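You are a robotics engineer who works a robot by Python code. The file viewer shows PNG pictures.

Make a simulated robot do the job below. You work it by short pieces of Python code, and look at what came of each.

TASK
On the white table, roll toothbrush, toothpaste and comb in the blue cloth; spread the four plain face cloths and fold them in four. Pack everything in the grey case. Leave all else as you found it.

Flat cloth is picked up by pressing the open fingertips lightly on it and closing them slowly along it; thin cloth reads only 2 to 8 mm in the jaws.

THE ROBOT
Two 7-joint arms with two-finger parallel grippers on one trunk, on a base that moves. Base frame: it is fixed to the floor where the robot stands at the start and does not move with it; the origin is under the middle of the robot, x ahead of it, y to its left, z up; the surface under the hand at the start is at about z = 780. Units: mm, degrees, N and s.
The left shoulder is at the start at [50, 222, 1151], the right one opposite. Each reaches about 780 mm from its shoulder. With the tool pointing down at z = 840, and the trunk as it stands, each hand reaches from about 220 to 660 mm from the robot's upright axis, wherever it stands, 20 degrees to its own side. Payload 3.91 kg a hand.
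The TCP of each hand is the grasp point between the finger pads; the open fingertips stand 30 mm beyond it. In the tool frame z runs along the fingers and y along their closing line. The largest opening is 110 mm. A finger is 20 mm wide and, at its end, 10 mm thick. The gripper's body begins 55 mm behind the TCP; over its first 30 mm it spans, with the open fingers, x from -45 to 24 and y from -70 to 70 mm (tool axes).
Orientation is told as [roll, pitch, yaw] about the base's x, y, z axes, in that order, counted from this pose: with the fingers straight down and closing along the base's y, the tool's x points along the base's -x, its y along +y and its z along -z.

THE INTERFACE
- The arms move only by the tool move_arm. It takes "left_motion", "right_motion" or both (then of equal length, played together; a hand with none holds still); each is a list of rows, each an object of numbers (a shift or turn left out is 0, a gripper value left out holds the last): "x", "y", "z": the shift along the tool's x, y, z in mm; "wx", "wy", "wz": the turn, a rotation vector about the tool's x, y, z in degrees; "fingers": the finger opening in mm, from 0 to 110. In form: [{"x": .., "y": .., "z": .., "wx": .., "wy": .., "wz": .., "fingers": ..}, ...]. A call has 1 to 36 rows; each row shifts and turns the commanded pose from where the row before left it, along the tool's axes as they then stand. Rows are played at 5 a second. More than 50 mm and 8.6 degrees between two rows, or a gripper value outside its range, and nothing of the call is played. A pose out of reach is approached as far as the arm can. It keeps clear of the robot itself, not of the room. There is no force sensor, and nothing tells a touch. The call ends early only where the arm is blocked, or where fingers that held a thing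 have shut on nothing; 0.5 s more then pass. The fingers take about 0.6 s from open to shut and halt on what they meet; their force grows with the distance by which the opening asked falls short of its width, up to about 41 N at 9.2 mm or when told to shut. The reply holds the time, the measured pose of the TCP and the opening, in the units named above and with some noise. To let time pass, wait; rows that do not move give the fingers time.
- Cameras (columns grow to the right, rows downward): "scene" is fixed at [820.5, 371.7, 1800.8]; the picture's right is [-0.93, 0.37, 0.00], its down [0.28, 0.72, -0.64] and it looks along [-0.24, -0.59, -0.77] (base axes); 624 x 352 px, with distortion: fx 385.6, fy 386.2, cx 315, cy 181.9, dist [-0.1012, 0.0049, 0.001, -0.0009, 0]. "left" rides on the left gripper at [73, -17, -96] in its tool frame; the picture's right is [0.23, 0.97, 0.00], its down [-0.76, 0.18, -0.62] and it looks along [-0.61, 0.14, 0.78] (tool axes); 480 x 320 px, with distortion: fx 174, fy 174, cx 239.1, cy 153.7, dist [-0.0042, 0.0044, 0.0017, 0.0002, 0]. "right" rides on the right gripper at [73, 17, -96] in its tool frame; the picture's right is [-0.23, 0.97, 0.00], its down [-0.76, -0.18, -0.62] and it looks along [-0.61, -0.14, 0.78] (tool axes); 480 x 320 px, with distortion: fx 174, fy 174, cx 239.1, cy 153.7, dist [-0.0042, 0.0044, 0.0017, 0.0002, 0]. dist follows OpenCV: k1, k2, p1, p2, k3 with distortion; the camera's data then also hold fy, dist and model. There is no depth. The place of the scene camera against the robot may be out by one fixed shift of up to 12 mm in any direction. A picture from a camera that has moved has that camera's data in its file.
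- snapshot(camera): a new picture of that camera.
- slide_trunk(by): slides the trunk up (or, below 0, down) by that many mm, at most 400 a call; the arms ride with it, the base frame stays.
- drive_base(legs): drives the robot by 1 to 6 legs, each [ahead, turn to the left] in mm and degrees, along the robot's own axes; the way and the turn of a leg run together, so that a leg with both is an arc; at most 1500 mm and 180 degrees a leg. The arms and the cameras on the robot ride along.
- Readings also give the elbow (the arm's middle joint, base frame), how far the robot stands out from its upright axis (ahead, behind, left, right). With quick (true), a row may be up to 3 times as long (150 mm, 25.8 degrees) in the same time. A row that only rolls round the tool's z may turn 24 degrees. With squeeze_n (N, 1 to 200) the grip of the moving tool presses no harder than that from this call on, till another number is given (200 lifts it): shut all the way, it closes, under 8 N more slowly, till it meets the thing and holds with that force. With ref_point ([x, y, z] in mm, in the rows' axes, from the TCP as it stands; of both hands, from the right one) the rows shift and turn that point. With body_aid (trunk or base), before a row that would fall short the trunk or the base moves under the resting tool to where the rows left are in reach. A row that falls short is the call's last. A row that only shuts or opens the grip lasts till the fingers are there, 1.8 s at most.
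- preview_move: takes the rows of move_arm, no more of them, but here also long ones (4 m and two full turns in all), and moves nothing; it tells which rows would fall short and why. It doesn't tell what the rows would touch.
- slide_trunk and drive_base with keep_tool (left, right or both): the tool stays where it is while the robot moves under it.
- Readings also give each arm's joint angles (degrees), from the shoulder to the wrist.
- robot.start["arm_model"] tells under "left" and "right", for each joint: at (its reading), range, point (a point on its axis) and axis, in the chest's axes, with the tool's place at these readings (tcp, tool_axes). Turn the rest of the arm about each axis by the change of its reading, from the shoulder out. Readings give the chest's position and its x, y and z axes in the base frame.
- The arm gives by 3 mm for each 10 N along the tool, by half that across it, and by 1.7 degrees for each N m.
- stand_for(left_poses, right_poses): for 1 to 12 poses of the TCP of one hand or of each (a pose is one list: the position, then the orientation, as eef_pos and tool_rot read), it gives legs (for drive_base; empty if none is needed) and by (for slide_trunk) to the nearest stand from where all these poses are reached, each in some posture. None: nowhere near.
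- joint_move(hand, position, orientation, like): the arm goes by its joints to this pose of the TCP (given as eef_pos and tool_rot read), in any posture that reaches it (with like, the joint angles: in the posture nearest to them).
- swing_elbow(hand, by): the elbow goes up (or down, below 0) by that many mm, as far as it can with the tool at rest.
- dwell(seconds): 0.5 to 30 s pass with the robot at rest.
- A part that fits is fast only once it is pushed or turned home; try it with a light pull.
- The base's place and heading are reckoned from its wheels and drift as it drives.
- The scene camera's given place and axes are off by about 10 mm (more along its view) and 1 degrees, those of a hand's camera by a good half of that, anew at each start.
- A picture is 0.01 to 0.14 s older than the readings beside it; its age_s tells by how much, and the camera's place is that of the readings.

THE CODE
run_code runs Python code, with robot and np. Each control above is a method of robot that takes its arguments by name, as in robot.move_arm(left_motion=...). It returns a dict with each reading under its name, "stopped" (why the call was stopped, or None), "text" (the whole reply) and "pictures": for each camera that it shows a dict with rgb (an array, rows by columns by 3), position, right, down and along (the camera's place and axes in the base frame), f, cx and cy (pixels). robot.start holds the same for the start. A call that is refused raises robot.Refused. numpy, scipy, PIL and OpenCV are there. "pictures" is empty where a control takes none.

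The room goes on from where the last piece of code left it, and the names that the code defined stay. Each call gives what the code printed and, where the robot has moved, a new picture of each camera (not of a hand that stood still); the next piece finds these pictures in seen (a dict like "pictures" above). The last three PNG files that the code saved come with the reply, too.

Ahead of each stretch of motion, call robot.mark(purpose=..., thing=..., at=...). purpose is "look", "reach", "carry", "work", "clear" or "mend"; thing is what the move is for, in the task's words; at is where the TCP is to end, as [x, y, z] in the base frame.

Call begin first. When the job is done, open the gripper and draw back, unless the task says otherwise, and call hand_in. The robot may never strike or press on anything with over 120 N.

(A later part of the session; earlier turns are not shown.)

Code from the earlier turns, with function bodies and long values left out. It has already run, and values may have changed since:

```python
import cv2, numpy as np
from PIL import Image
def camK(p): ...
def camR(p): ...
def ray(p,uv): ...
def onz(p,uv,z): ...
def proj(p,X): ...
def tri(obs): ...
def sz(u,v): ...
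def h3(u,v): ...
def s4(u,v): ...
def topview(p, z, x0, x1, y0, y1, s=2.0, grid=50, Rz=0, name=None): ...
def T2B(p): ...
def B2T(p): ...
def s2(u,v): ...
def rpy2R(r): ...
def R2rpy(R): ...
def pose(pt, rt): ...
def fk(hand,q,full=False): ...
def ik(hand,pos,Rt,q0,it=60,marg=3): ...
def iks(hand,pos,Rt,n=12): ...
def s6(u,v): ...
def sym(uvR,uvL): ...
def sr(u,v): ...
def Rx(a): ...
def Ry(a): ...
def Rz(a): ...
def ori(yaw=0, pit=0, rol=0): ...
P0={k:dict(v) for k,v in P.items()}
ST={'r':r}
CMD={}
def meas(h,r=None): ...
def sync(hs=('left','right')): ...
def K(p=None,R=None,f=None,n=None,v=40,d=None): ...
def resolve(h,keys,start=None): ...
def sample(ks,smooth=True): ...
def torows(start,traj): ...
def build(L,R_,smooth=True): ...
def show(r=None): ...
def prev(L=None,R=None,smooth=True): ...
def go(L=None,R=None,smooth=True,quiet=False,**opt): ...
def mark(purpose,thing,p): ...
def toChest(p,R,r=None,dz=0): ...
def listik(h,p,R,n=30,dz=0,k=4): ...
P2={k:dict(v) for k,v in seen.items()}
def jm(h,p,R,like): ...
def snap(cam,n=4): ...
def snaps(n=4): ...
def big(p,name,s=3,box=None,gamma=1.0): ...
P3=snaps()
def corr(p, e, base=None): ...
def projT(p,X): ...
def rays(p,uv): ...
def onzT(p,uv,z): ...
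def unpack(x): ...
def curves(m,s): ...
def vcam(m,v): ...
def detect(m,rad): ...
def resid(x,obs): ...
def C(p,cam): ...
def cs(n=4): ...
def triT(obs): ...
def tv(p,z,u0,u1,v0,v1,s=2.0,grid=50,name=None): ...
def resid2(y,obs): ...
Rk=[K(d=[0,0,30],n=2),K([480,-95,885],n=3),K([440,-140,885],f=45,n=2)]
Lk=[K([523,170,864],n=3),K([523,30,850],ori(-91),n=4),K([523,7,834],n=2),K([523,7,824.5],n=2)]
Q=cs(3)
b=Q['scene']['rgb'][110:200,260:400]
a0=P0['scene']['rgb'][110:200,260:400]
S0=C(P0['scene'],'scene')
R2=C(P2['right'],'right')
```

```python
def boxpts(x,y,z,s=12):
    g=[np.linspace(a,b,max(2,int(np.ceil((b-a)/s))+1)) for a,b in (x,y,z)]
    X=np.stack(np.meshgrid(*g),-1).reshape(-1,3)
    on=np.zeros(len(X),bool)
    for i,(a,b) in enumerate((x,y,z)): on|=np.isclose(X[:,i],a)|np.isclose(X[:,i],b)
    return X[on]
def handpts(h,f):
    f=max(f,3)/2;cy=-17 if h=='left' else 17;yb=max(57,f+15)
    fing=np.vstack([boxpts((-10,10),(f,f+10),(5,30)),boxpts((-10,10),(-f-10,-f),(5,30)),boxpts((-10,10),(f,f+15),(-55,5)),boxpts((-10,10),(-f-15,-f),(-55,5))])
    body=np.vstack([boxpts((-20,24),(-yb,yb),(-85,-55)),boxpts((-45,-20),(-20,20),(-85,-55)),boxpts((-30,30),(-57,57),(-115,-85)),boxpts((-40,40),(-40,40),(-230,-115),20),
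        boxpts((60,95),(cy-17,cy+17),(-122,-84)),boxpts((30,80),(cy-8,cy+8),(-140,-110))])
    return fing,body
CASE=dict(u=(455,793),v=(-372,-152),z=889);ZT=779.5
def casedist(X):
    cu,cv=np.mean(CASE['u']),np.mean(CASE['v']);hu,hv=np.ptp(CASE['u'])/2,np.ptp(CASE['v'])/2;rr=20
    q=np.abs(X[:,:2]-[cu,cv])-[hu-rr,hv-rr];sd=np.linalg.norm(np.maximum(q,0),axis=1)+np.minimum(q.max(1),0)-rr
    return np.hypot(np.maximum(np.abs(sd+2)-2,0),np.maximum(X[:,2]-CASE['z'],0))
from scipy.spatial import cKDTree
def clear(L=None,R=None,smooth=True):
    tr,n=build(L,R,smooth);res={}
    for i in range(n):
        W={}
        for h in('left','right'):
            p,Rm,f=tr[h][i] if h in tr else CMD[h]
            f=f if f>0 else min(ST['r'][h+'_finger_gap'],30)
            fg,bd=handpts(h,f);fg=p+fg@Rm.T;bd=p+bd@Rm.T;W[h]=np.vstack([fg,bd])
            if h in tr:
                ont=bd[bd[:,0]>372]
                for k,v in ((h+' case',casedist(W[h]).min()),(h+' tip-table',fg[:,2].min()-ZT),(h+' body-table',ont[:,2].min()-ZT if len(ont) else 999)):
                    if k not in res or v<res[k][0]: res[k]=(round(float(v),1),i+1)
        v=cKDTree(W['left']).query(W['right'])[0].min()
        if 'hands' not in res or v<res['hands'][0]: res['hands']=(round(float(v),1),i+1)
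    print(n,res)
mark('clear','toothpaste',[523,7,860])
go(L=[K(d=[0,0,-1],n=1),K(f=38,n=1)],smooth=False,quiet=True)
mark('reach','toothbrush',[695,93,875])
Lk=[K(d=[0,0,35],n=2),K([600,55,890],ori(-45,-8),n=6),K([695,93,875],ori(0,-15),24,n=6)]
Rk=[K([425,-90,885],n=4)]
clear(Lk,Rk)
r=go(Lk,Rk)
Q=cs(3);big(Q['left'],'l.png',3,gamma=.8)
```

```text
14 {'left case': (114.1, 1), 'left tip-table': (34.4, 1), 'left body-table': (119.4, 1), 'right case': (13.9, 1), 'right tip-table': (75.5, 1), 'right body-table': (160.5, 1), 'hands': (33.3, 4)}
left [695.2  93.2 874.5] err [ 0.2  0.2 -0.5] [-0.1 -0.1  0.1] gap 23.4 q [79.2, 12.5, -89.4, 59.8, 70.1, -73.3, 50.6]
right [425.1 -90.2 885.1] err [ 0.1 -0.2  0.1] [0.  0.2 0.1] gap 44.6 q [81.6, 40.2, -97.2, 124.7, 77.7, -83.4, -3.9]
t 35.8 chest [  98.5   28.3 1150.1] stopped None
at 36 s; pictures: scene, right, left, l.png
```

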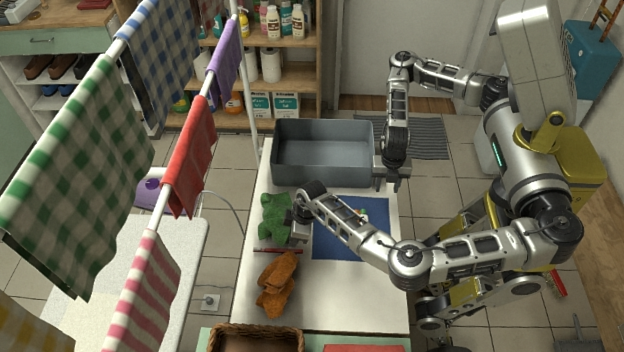

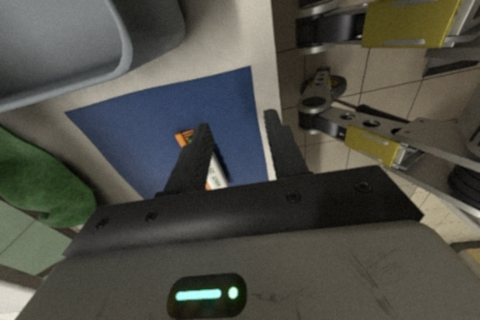

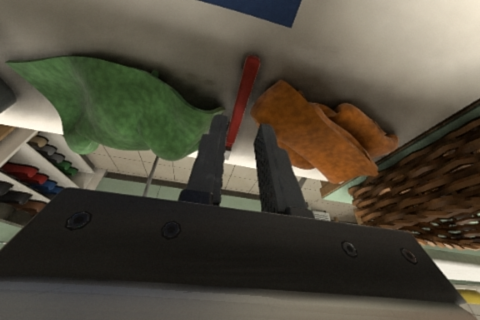

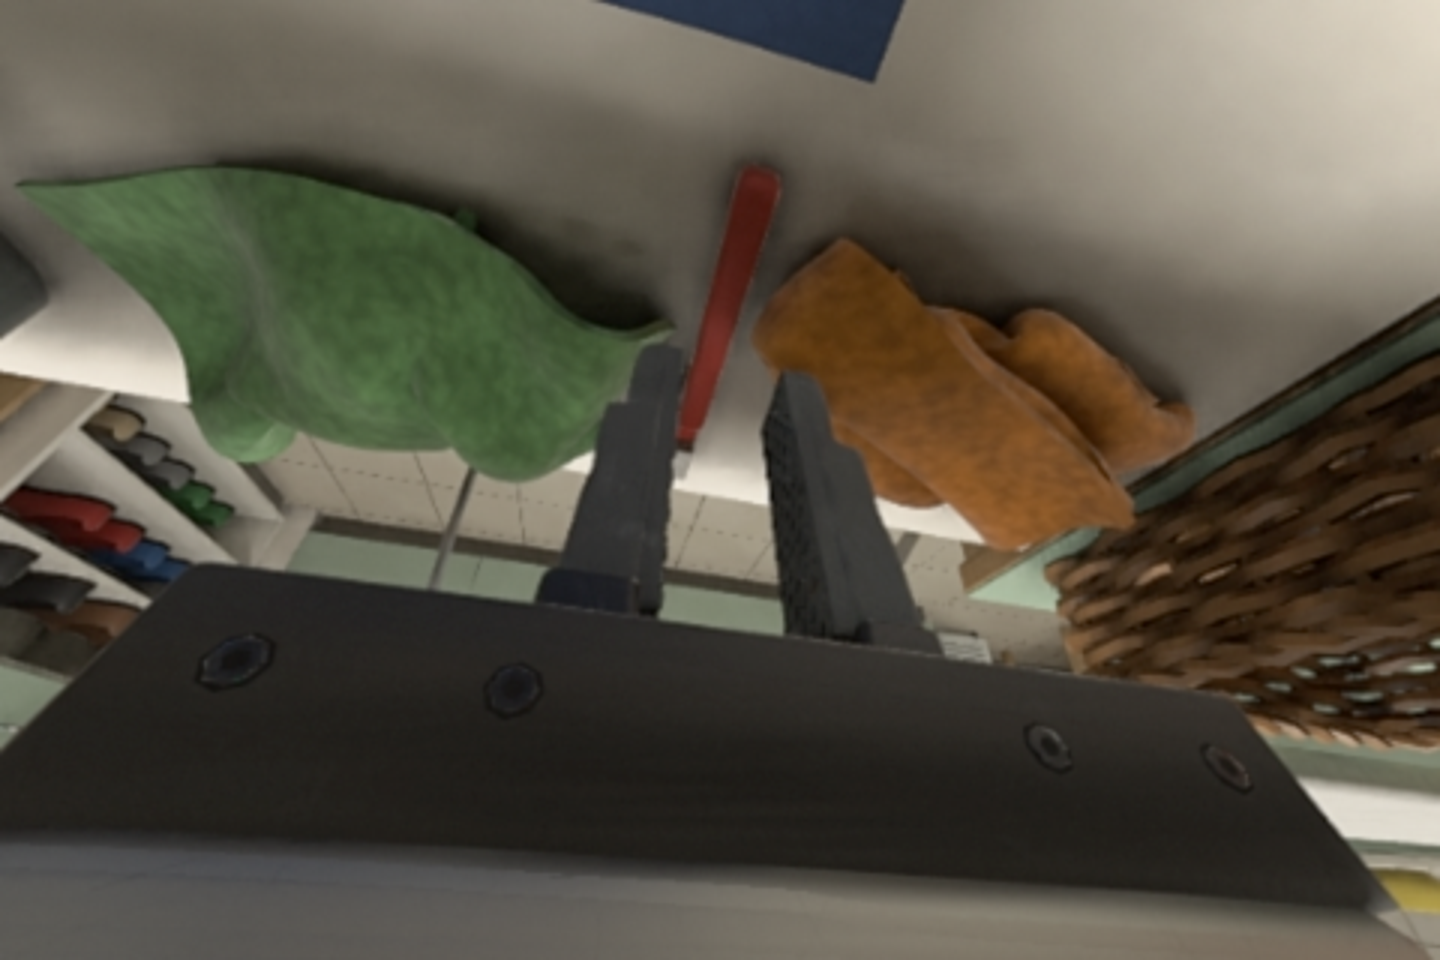

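```python
QH=Q
R3=C(P3['right'],'right');L3=C(P3['left'],'left')
print(onzT(Q['left'],[h3(742,172),h3(780,178),h3(700,322),h3(737,322),h3(682,440),h3(698,440)],790).round(1))
print('brush end',triT([(Q['left'],h3(761,168)),(R3,h3(711,401)),(L3,h3(895,548))]))
print('green corner L',triT([(Q['left'],h3(675,325)),(R3,h3(617,402)),(S0,sz(415,720))]))
print('green corner R',triT([(Q['left'],h3(20,184)),(S0,sz(443,461))]))
print('orange lobe',triT([(Q['left'],h3(757,330)),(S0,sz(447,755))]))
print('orange lobe2',triT([(Q['left'],h3(845,240)),(S0,sz(495,795))]))
Image.fromarray(tv(Q['left'],790,640,850,20,180,4,20)).save('t.png')
```

```text
[[673.2  87.9 790. ]
 [672.1  98.5 790. ]
 [726.6  86.9 790. ]
 [723.1  99.6 790. ]
 [794.8  92.2 790. ]
 [792.6  99.3 790. ]]
brush end (array([675.2,  94.4, 784.1]), [1.9, 1.8, 0.2])
green corner L (array([732.6,  76.8, 791.2]), [3.0, 0.5, 3.3])
green corner R (array([ 735.4, -127. ,  785.1]), [0.6, 0.6])
orange lobe (array([712.7, 104.2, 804.9]), [0.2, 0.2])
orange lobe2 (array([683.6, 122.6, 792.1]), [0.2, 0.2])
at 36 s; pictures: t.png
```

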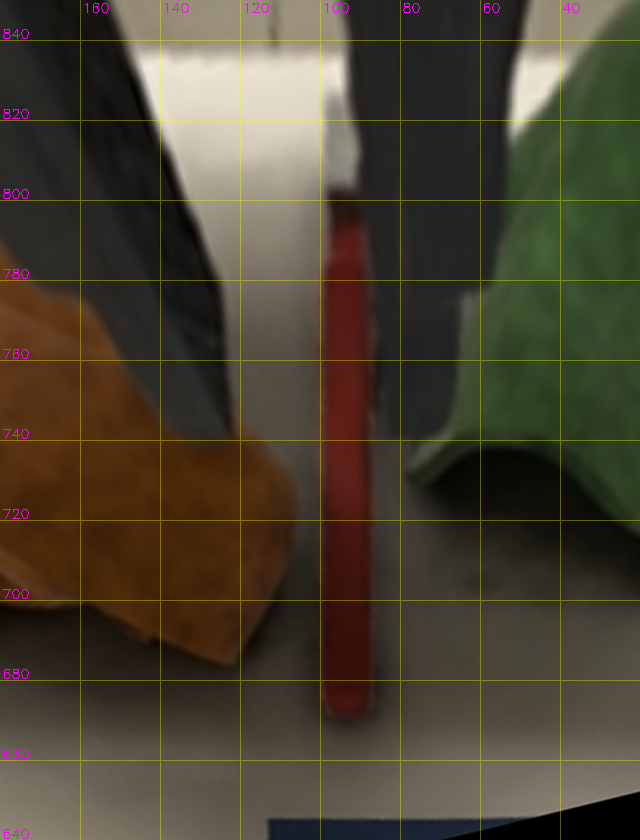

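```python
Lk=[K([680,93.5,835],ori(0,-5),22,n=3),K([683.5,93.5,818],n=2),K([683.5,93.5,810.5],n=2)]
mark('reach','toothbrush',[683.5,93.5,810.5])
r=go(Lk)
```

```text
left [684.   92.6 810.8] err [ 0.5 -0.9  0.3] [ 0.2 -0.  -0.1] gap 23.4 q [73.1, 4.6, -87.9, 41.6, 74.7, -74.2, 39.2]
right [424.9 -90.2 885.2] err [-0.1 -0.2  0.2] [0.  0.2 0.1] gap 44.6 q [81.6, 40.2, -97.2, 124.7, 77.7, -83.4, -3.9]
t 37.9 chest [  98.3   28.2 1150.1] stopped None
at 38 s; pictures: scene, left
```

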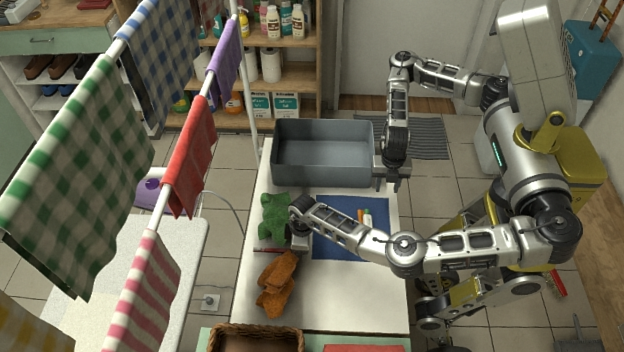

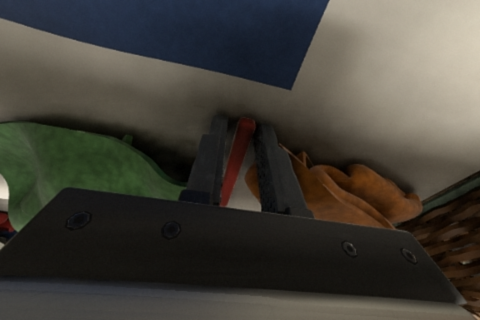

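```python
r=go(L=[K(f=0,n=1)],squeeze_n=25,quiet=True)
mark('carry','toothbrush',[480,70,850])
r=go(L=[K(d=[-2,-1,10],n=2),K(d=[-30,-2,45],n=3)])
Q=cs(3)
big(Q['right'],'r.png',6,(140,90,300,200),gamma=.8);big(Q['scene'],'s.png',8,(300,185,400,270))
big(Q['left'],'l.png',3,gamma=.8)
```

```text
left [651.8  90.  865.2] err [ 0.3 -0.5 -0.3] [-0. -0. -0.] gap 11.9 q [78.1, 13.6, -88.6, 63.3, 76.4, -80.3, 51.1]
right [425.2 -90.3 885. ] err [ 0.2 -0.3  0. ] [0.  0.2 0.1] gap 44.6 q [81.6, 40.2, -97.3, 124.7, 77.6, -83.3, -3.9]
t 43.3 chest [  98.6   28.3 1150.3] stopped None
at 44 s; pictures: scene, left, r.png, s.png, l.png
```

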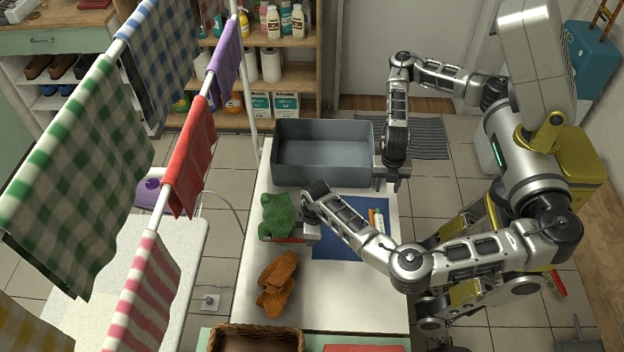

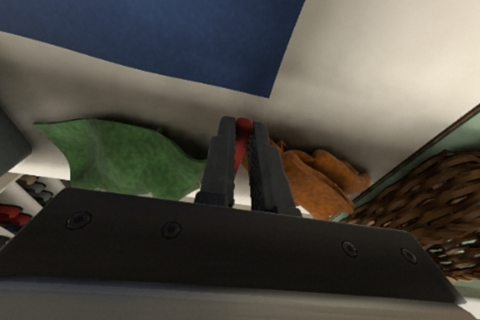

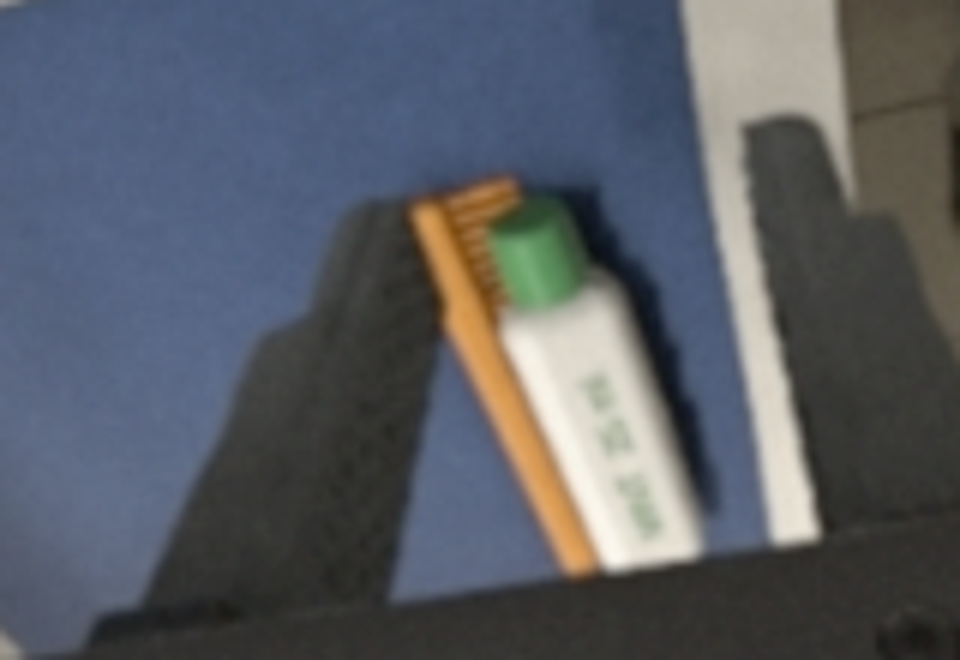

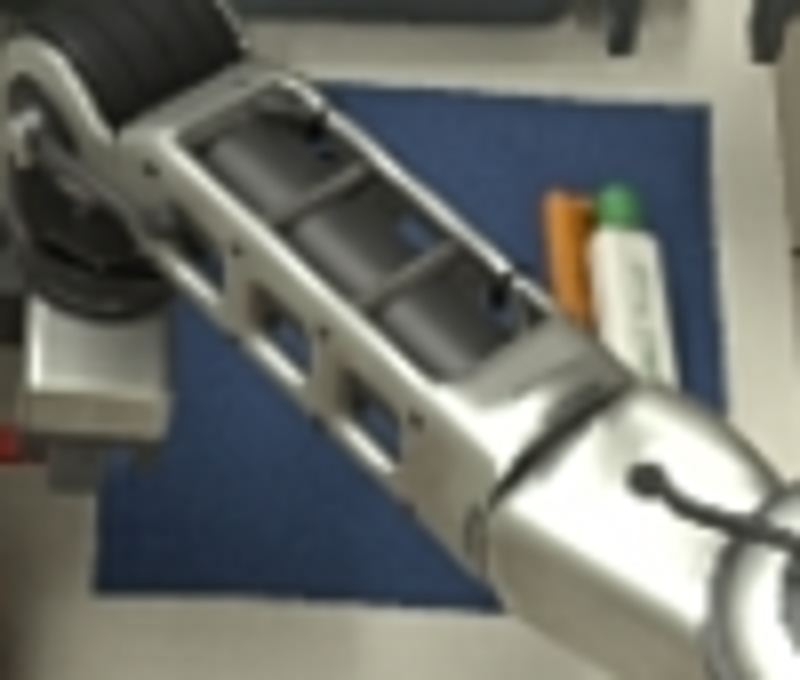

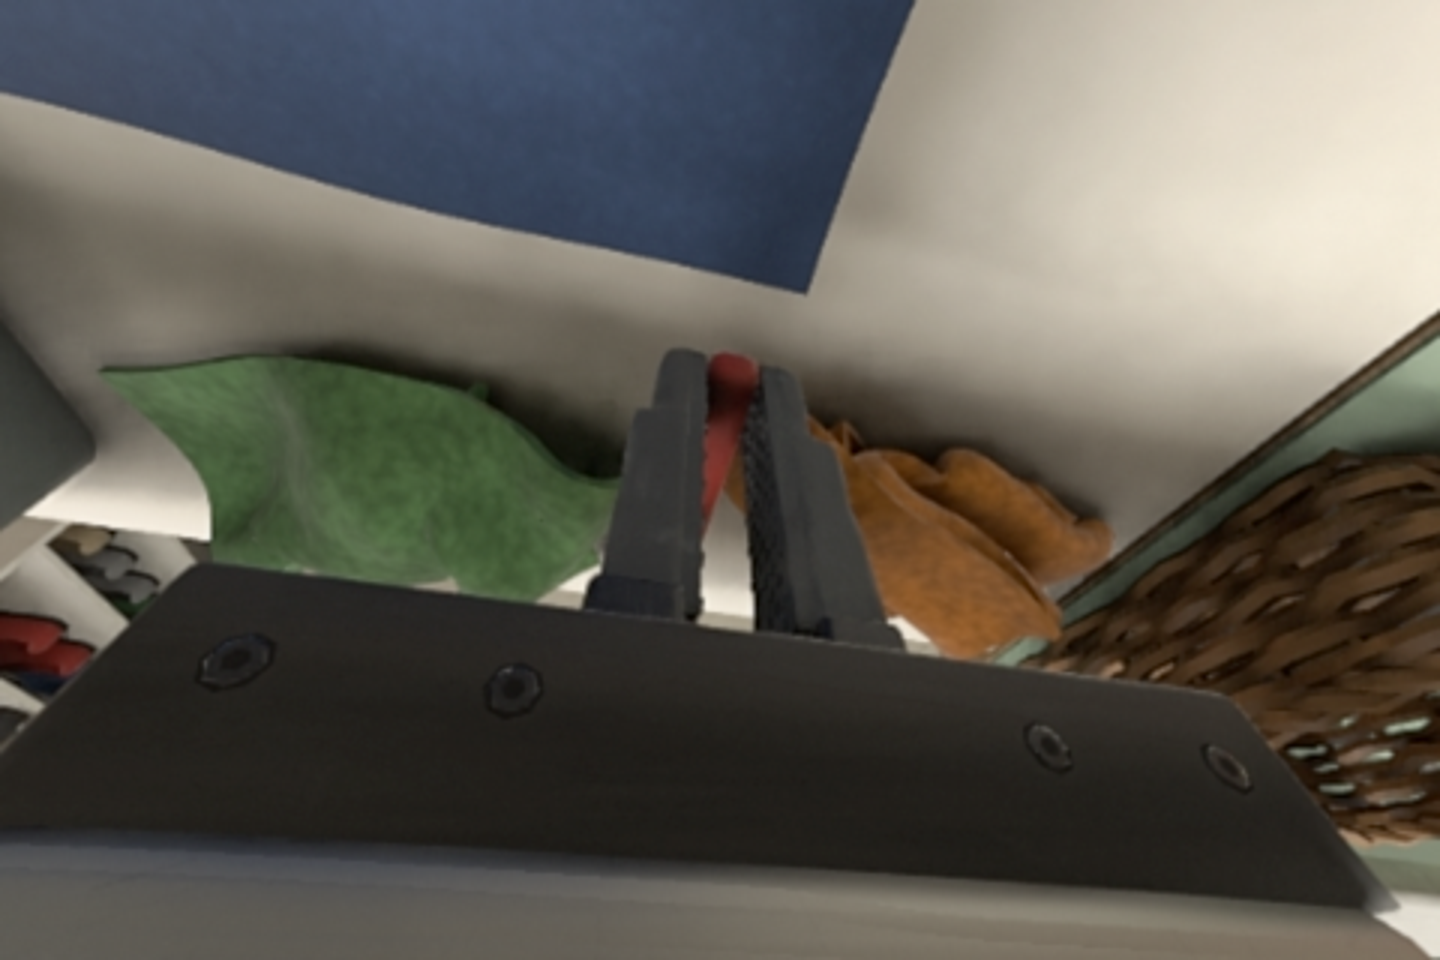

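```python
c=C(robot.snapshot(camera='right')['pictures']['right'],'right');cA=c
im=c['rgb'].astype(int);m=(im[...,1]>im[...,0]+25)&(im[...,1]>im[...,2]+15)
vv,uu=np.nonzero(m);X=onzT(c,np.c_[uu,vv],797);ok=(X[:,0]>375)&(X[:,0]<520)&(X[:,1]>-90)&(X[:,1]<0)
print(ok.sum(),X[ok].mean(0) if ok.any() else None)
if ok.sum()>30:
    uc=X[ok][:,0].mean()-8
    mark('mend','toothpaste',[uc,-5,823])
    r=go(R=[K([uc,-25,860],ori(90),58,n=3),K([uc,-5,823],n=3),K(f=0,n=1)],squeeze_n=12)
big(cA,'r.png',3)
```

```text
164 [429.10443734 -51.94061644 797.        ]
left [651.5  90.5 865.2] err [ 0.   0.  -0.3] [-0.   0.  -0.1] gap 11.9 q [78.1, 13.7, -88.6, 63.4, 76.4, -80.3, 51.1]
right [420.7  -4.7 822.7] err [-0.4  0.3 -0.3] [-0.2 -0.   0.1] gap 29.2 q [74.4, 21.4, -101.7, 112.0, 69.7, -80.0, 3.4]
t 50.3 chest [  98.5   28.3 1150.7] stopped None
at 50 s; pictures: scene, right, r.png
```

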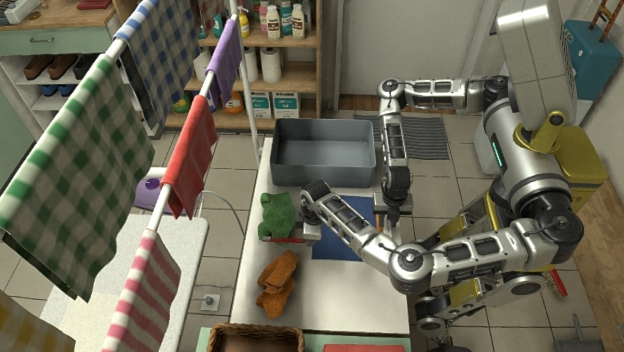

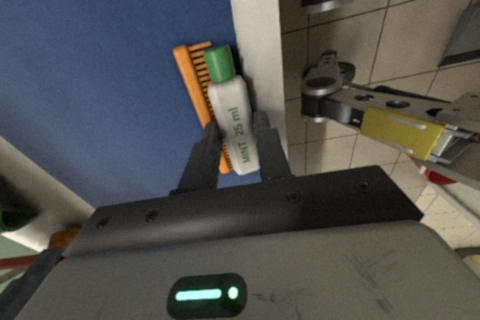

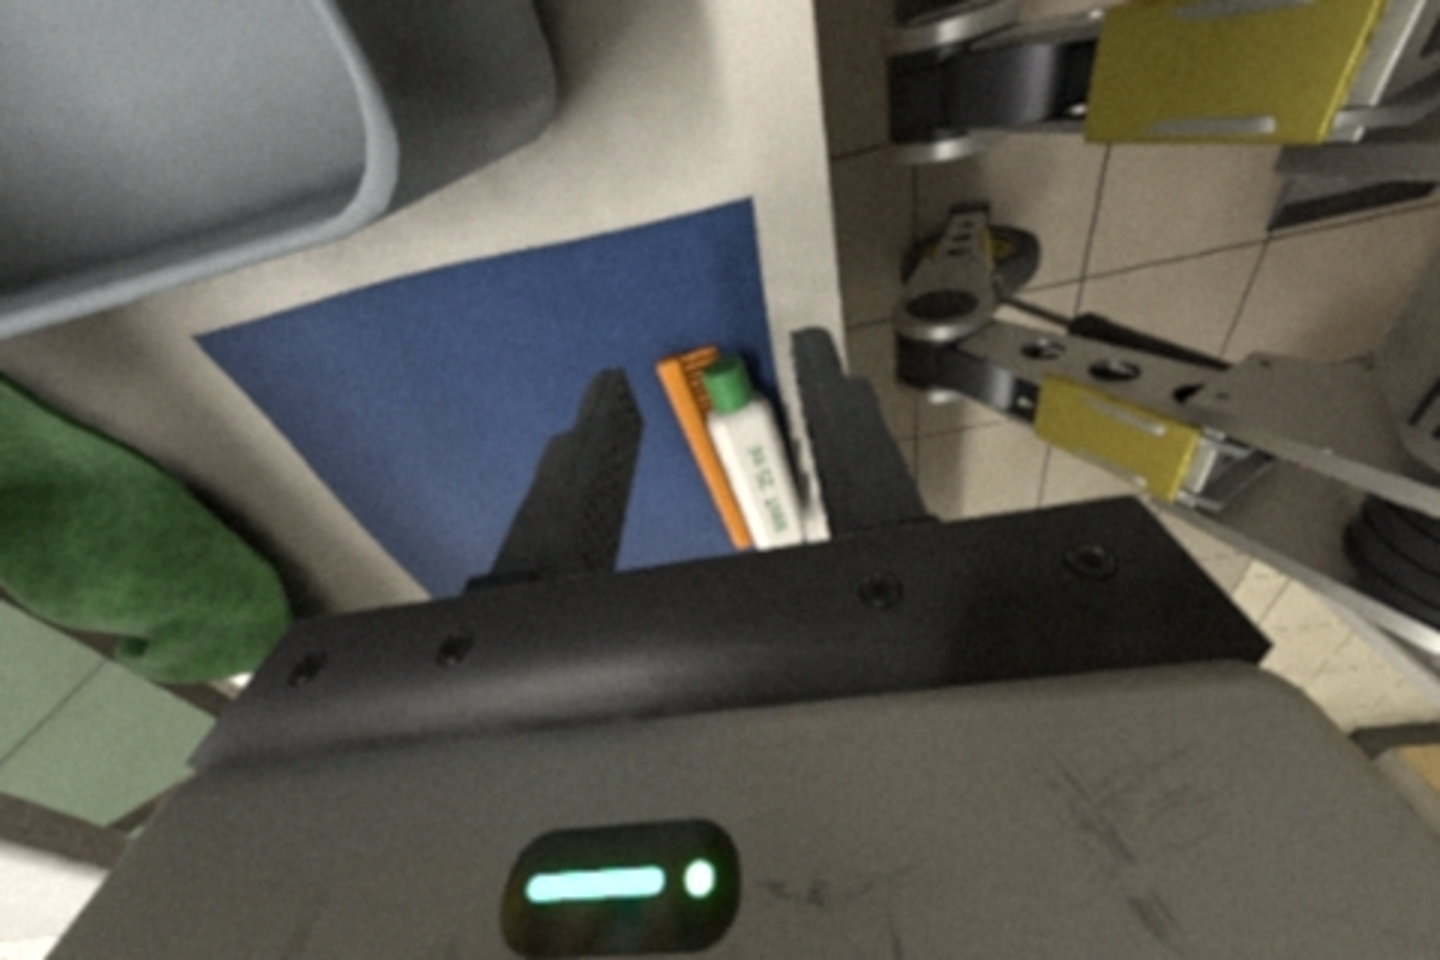

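```python
RB=Rz(-91)@ori(0,-5)
Rk=[K(d=[0,0,22],n=2),K([520,-1,845],ori(89),n=4),K([538,0,830],n=2),K([538,0,818.5],n=3)]
Lk=[K([610,150,890],Rz(-40)@ori(0,-5),n=5),K([518,205,865],RB,n=7)]
clear(Lk,Rk)
mark('mend','toothpaste',[538,0,818.5])
r=go(Lk,Rk)
```

```text
12 {'left case': (201.5, 1), 'left tip-table': (54.7, 12), 'left body-table': (138.2, 12), 'right case': (58.6, 12), 'right tip-table': (9.0, 12), 'right body-table': (94.0, 12), 'hands': (67.1, 6)}
left [517.7 204.7 864.1] err [-0.3 -0.3 -0.9] [ 0.2 -0.  -0.1] gap 11.9 q [77.0, 48.2, -92.3, 106.7, 80.7, -76.9, -31.5]
right [ 5.384e+02 -1.000e-01  8.193e+02] err [ 0.4 -0.1  0.8] [-0.2  0.   0.1] gap 28.4 q [75.8, 15.7, -97.9, 84.7, 77.1, -77.5, -18.1]
t 53.2 chest [  98.5   28.3 1151. ] stopped None
at 53 s; pictures: scene, right, left
```

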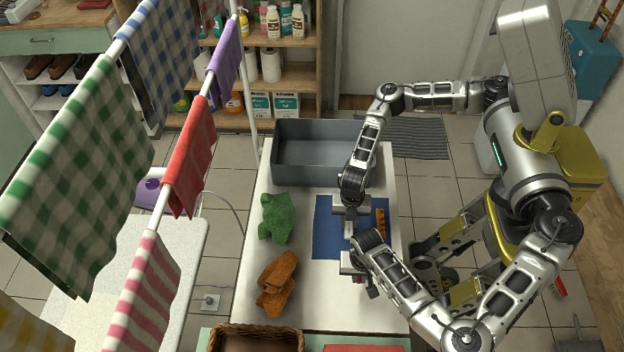

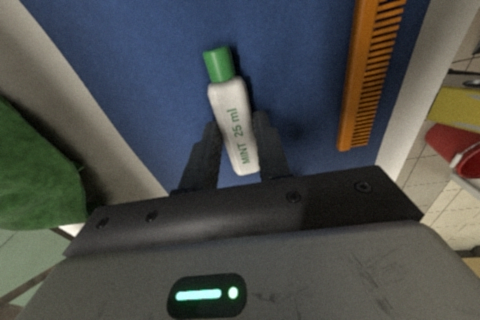

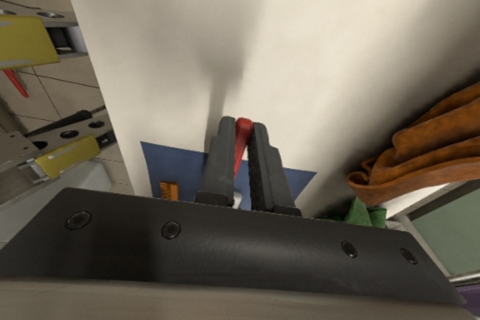

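```python
mark('clear','toothpaste',[420,-92,865])
r=go(R=[K(f=40,n=1)],smooth=False,quiet=True)
mark('carry','toothbrush',[515,70,815])
Rk=[K(d=[0,0,32],n=2),K([470,-55,868],n=3),K([420,-92,865],ori(89),f=40,n=3)]
Lk=[K([517,195,862],n=3),K([515,90,848],n=4),K([515,70,828],n=2),K([515,70,815],n=3)]
clear(Lk,Rk)
r=go(Lk,Rk)
```

```text
12 {'left case': (181.6, 9), 'left tip-table': (4.7, 12), 'left body-table': (88.2, 12), 'right case': (46.8, 12), 'right tip-table': (27.8, 1), 'right body-table': (112.8, 1), 'hands': (94.5, 10)}
left [515.1  69.3 814.5] err [ 0.1 -0.7 -0.5] [ 0.2 -0.1  0. ] gap 11.9 q [72.4, 23.9, -95.3, 94.7, 74.1, -74.6, -17.6]
right [419.7 -91.6 864.7] err [-0.3  0.4 -0.3] [-0.2  0.  -0. ] gap 40.3 q [79.0, 40.2, -99.0, 124.8, 73.8, -82.0, -3.1]
t 56.4 chest [  98.5   28.3 1149.9] stopped None
at 56 s; pictures: scene, right, left
```

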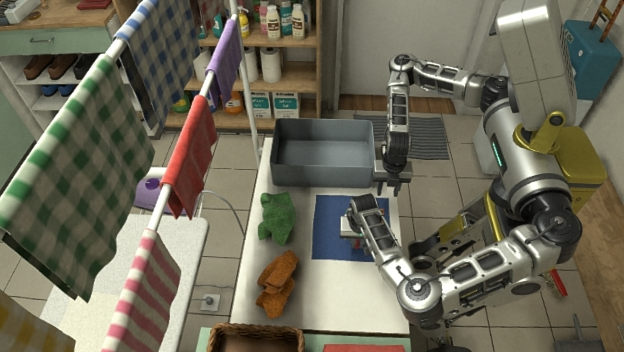

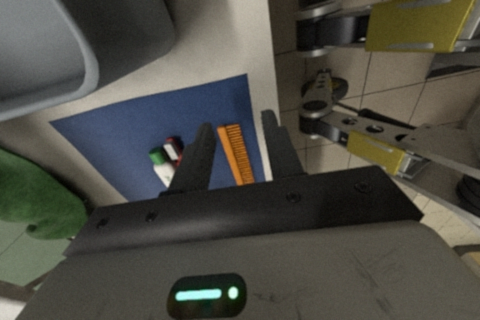

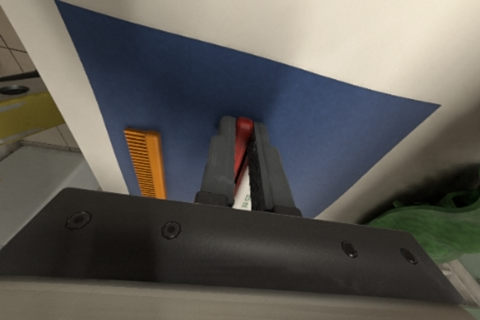

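```python
mark('clear','toothbrush',[510,72,840])
r=go(L=[K(f=24,n=1)],smooth=False,quiet=True)
mark('reach','blue cloth',[420,98,850])
r=go(L=[K(d=[0,2,25],n=2),K([420,98,850],ori(-91),40,n=4)])
Q=cs(2)
Image.fromarray(np.vstack([np.hstack([tv(Q['left'],783,380,580,0,160,3,20),tv(Q['right'],783,380,580,-160,0,3,20)]),tv(Q['scene'],783,380,680,-160,160,3,20)])).save('t.png')
```

```text
left [419.1  97.9 849.1] err [-0.9 -0.1 -0.9] [ 0.1 -0.3  0.1] gap 40.0 q [75.1, 30.8, -98.0, 120.0, 70.6, -83.2, 0.8]
right [419.7 -91.5 864.6] err [-0.3  0.5 -0.4] [-0.1  0.  -0. ] gap 40.3 q [78.9, 40.2, -99.1, 124.7, 73.7, -81.9, -3.1]
t 58.9 chest [  98.6   28.4 1151. ] stopped None
at 59 s; pictures: scene, left, t.png
```

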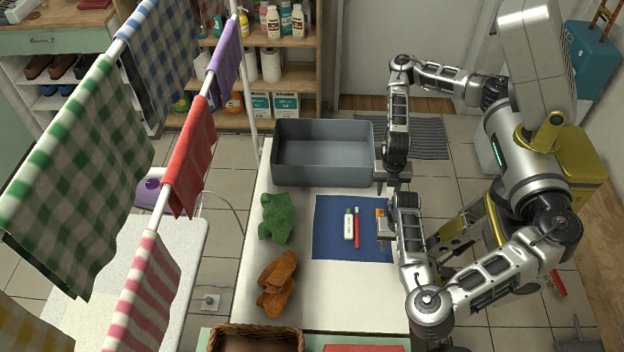

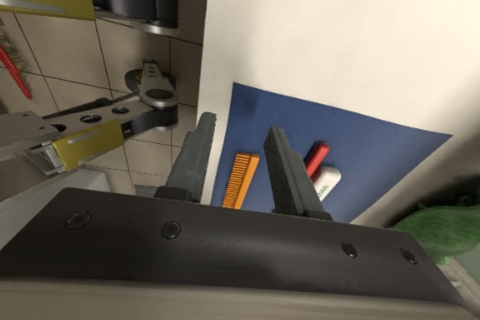

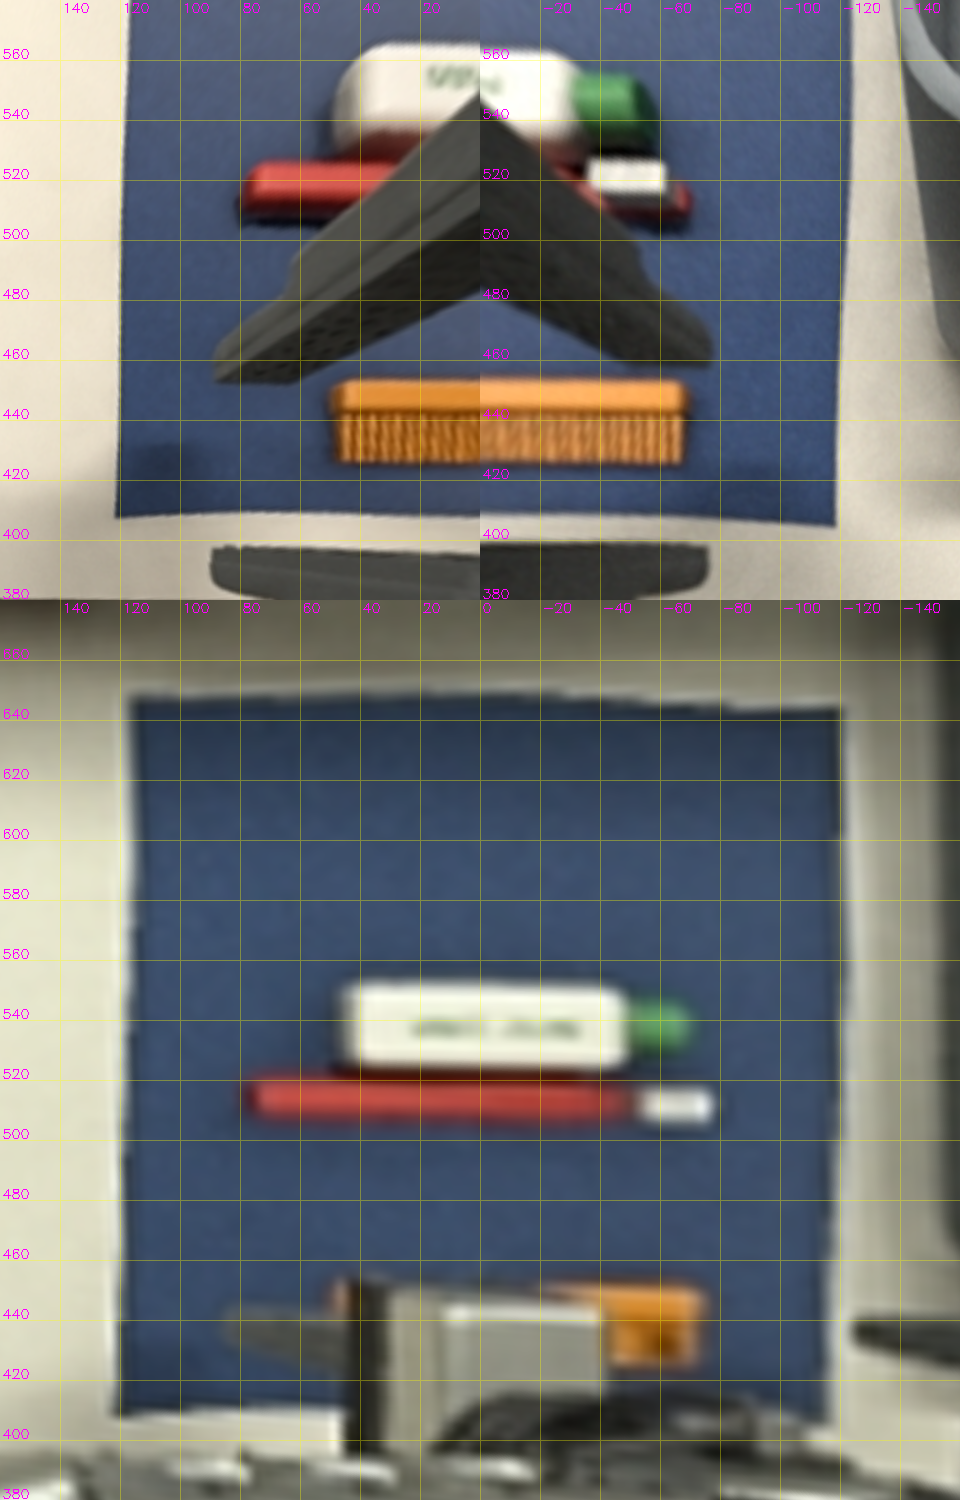

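```python
RL=Ry(-4)@ori(-90.5);RR=Ry(-4)@ori(89.5)
Lk=[K([422,100,822],RL,n=2),K([422,100,810],n=3)]
Rk=[K([420,-98,822],RR,n=2),K([420,-98,810],n=3)]
clear(Lk,Rk)
mark('reach','blue cloth',[422,100,810])
r=go(Lk,Rk,squeeze_n=25)
```

```text
5 {'left case': (209.0, 1), 'left tip-table': (-1.5, 5), 'left body-table': (82.2, 5), 'right case': (25.6, 5), 'right tip-table': (-1.5, 5), 'right body-table': (83.0, 5), 'hands': (105.5, 1)}
left [421.9  99.5 811.9] err [-0.1 -0.5  1.9] [ 0.2  0.1 -0. ] gap 40.0 q [71.2, 30.3, -101.8, 118.1, 61.4, -80.0, 2.4]
right [419.8 -98.1 811.9] err [-0.2 -0.1  1.9] [-0.1  0.   0.2] gap 40.3 q [72.7, 40.5, -104.0, 122.8, 60.6, -76.7, -2.3]
t 60.1 chest [  97.9   28.4 1151.4] stopped None
at 60 s; pictures: scene, right, left
```

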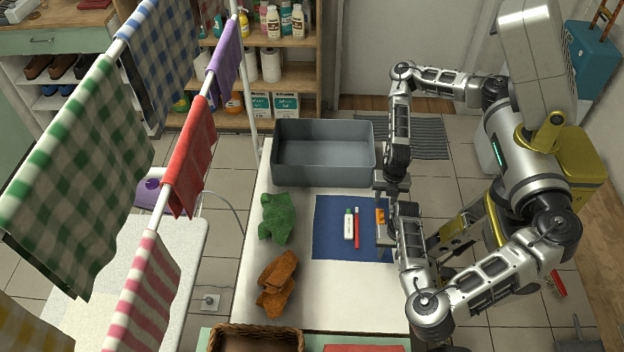

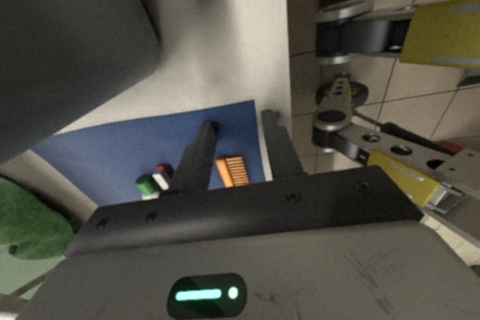

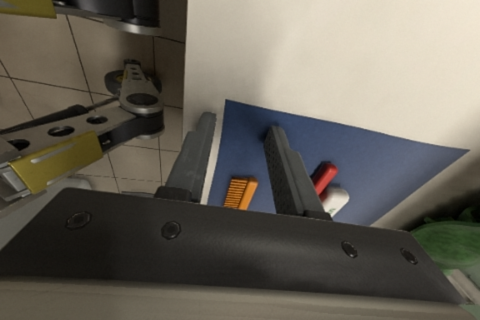

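```python
ZT=780.
mark('work','blue cloth',[436,100,810])
def pinchkeys(dirv,f0,shift=0.5,fs=None):
    fs=fs or [f for f in np.arange(f0-5,12.9,-5)]+[0]
    ks=[];fp=f0
    for f in fs:
        fe=max(f,8);ks.append(K(d=np.array(dirv,float)*(fp-fe)*shift,f=float(f),n=1));fp=fe
    return ks+[K(n=2)]
r=go(pinchkeys([1,0,0],40,.42),pinchkeys([1,0,0],40,.42),smooth=False)
Q=cs(2)
big(np.hstack([Q['left']['rgb'][40:220,140:340],Q['right']['rgb'][40:220,140:340]]),'h.png',4,gamma=.7)
```

```text
left [435.2  99.  811.1] err [-0.2 -1.   1.1] [ 0.1 -0.1 -0.2] gap 0.7 q [71.5, 30.1, -101.2, 115.7, 62.1, -79.3, 0.1]
right [433.  -98.2 811. ] err [-0.5 -0.2  1. ] [-0.1  0.1  0.2] gap 2.2 q [73.0, 40.0, -103.3, 120.2, 62.0, -76.2, -4.6]
t 61.9 chest [  98.3   28.2 1151. ] stopped None
at 62 s; pictures: scene, right, left, h.png
```

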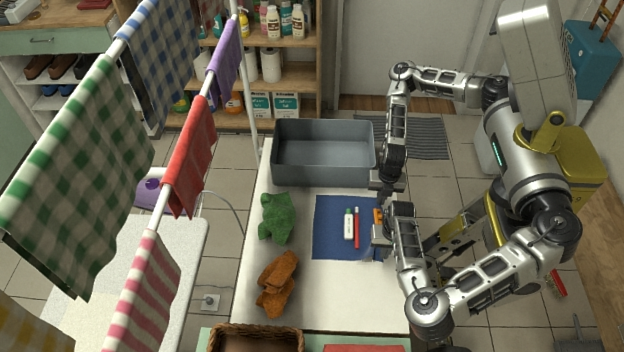

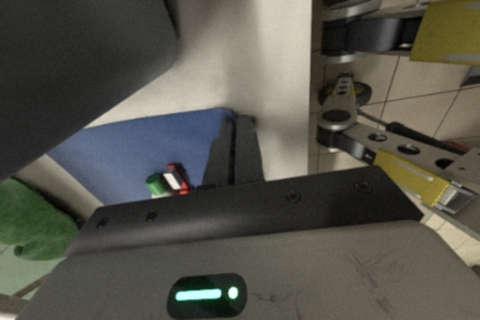

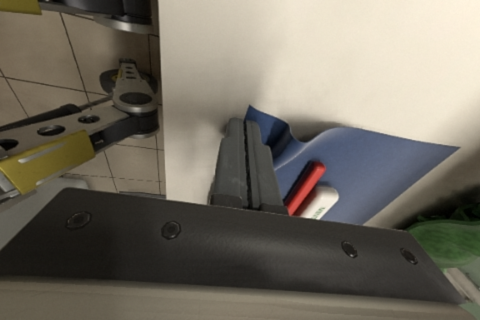

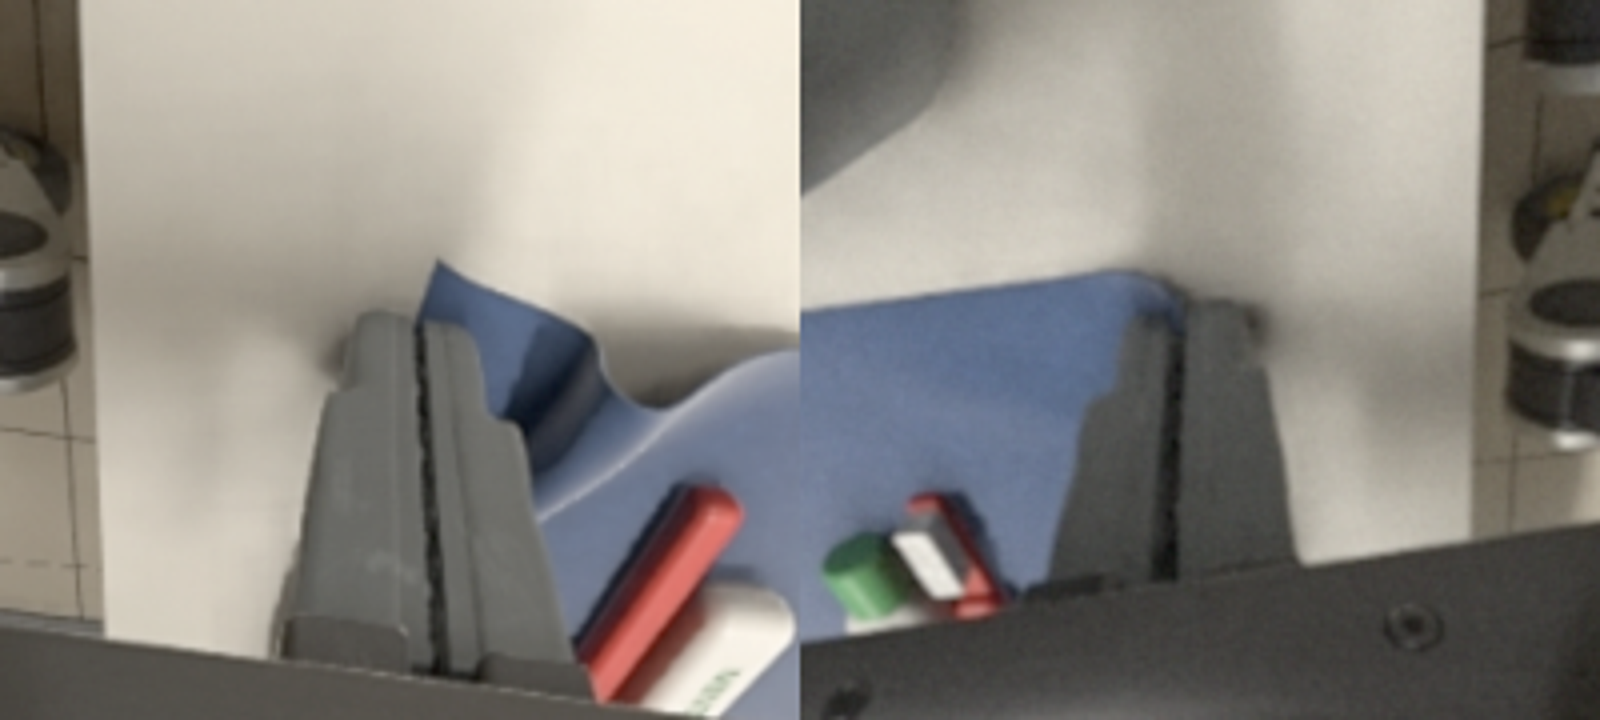

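```python
mark('mend','blue cloth',[432,100,840])
r=go(L=[K(d=[-3,0,18],n=2),K([432,100,840],ori(-90.5),36,n=2)])
Q=cs(2)
big(Q['left'],'l.png',5,(140,20,420,220),gamma=.7)
Image.fromarray(np.vstack([np.hstack([tv(Q['left'],783,380,580,0,160,3,20),tv(Q['right'],783,380,580,-160,0,3,20)]),tv(Q['scene'],783,380,680,-160,160,3,20)])).save('t.png')
```

```text
left [431.8  99.2 840. ] err [-0.2 -0.8  0. ] [-0.1  0.  -0.2] gap 36.4 q [75.2, 30.6, -98.9, 116.7, 71.0, -81.3, -1.7]
right [433.1 -98.2 810.8] err [-0.4 -0.2  0.8] [-0.1  0.   0.2] gap 2.2 q [73.7, 39.9, -104.1, 120.2, 62.1, -75.7, -4.2]
t 63.2 chest [  98.3   28.4 1150.6] stopped None
at 63 s; pictures: scene, left, l.png, t.png
```

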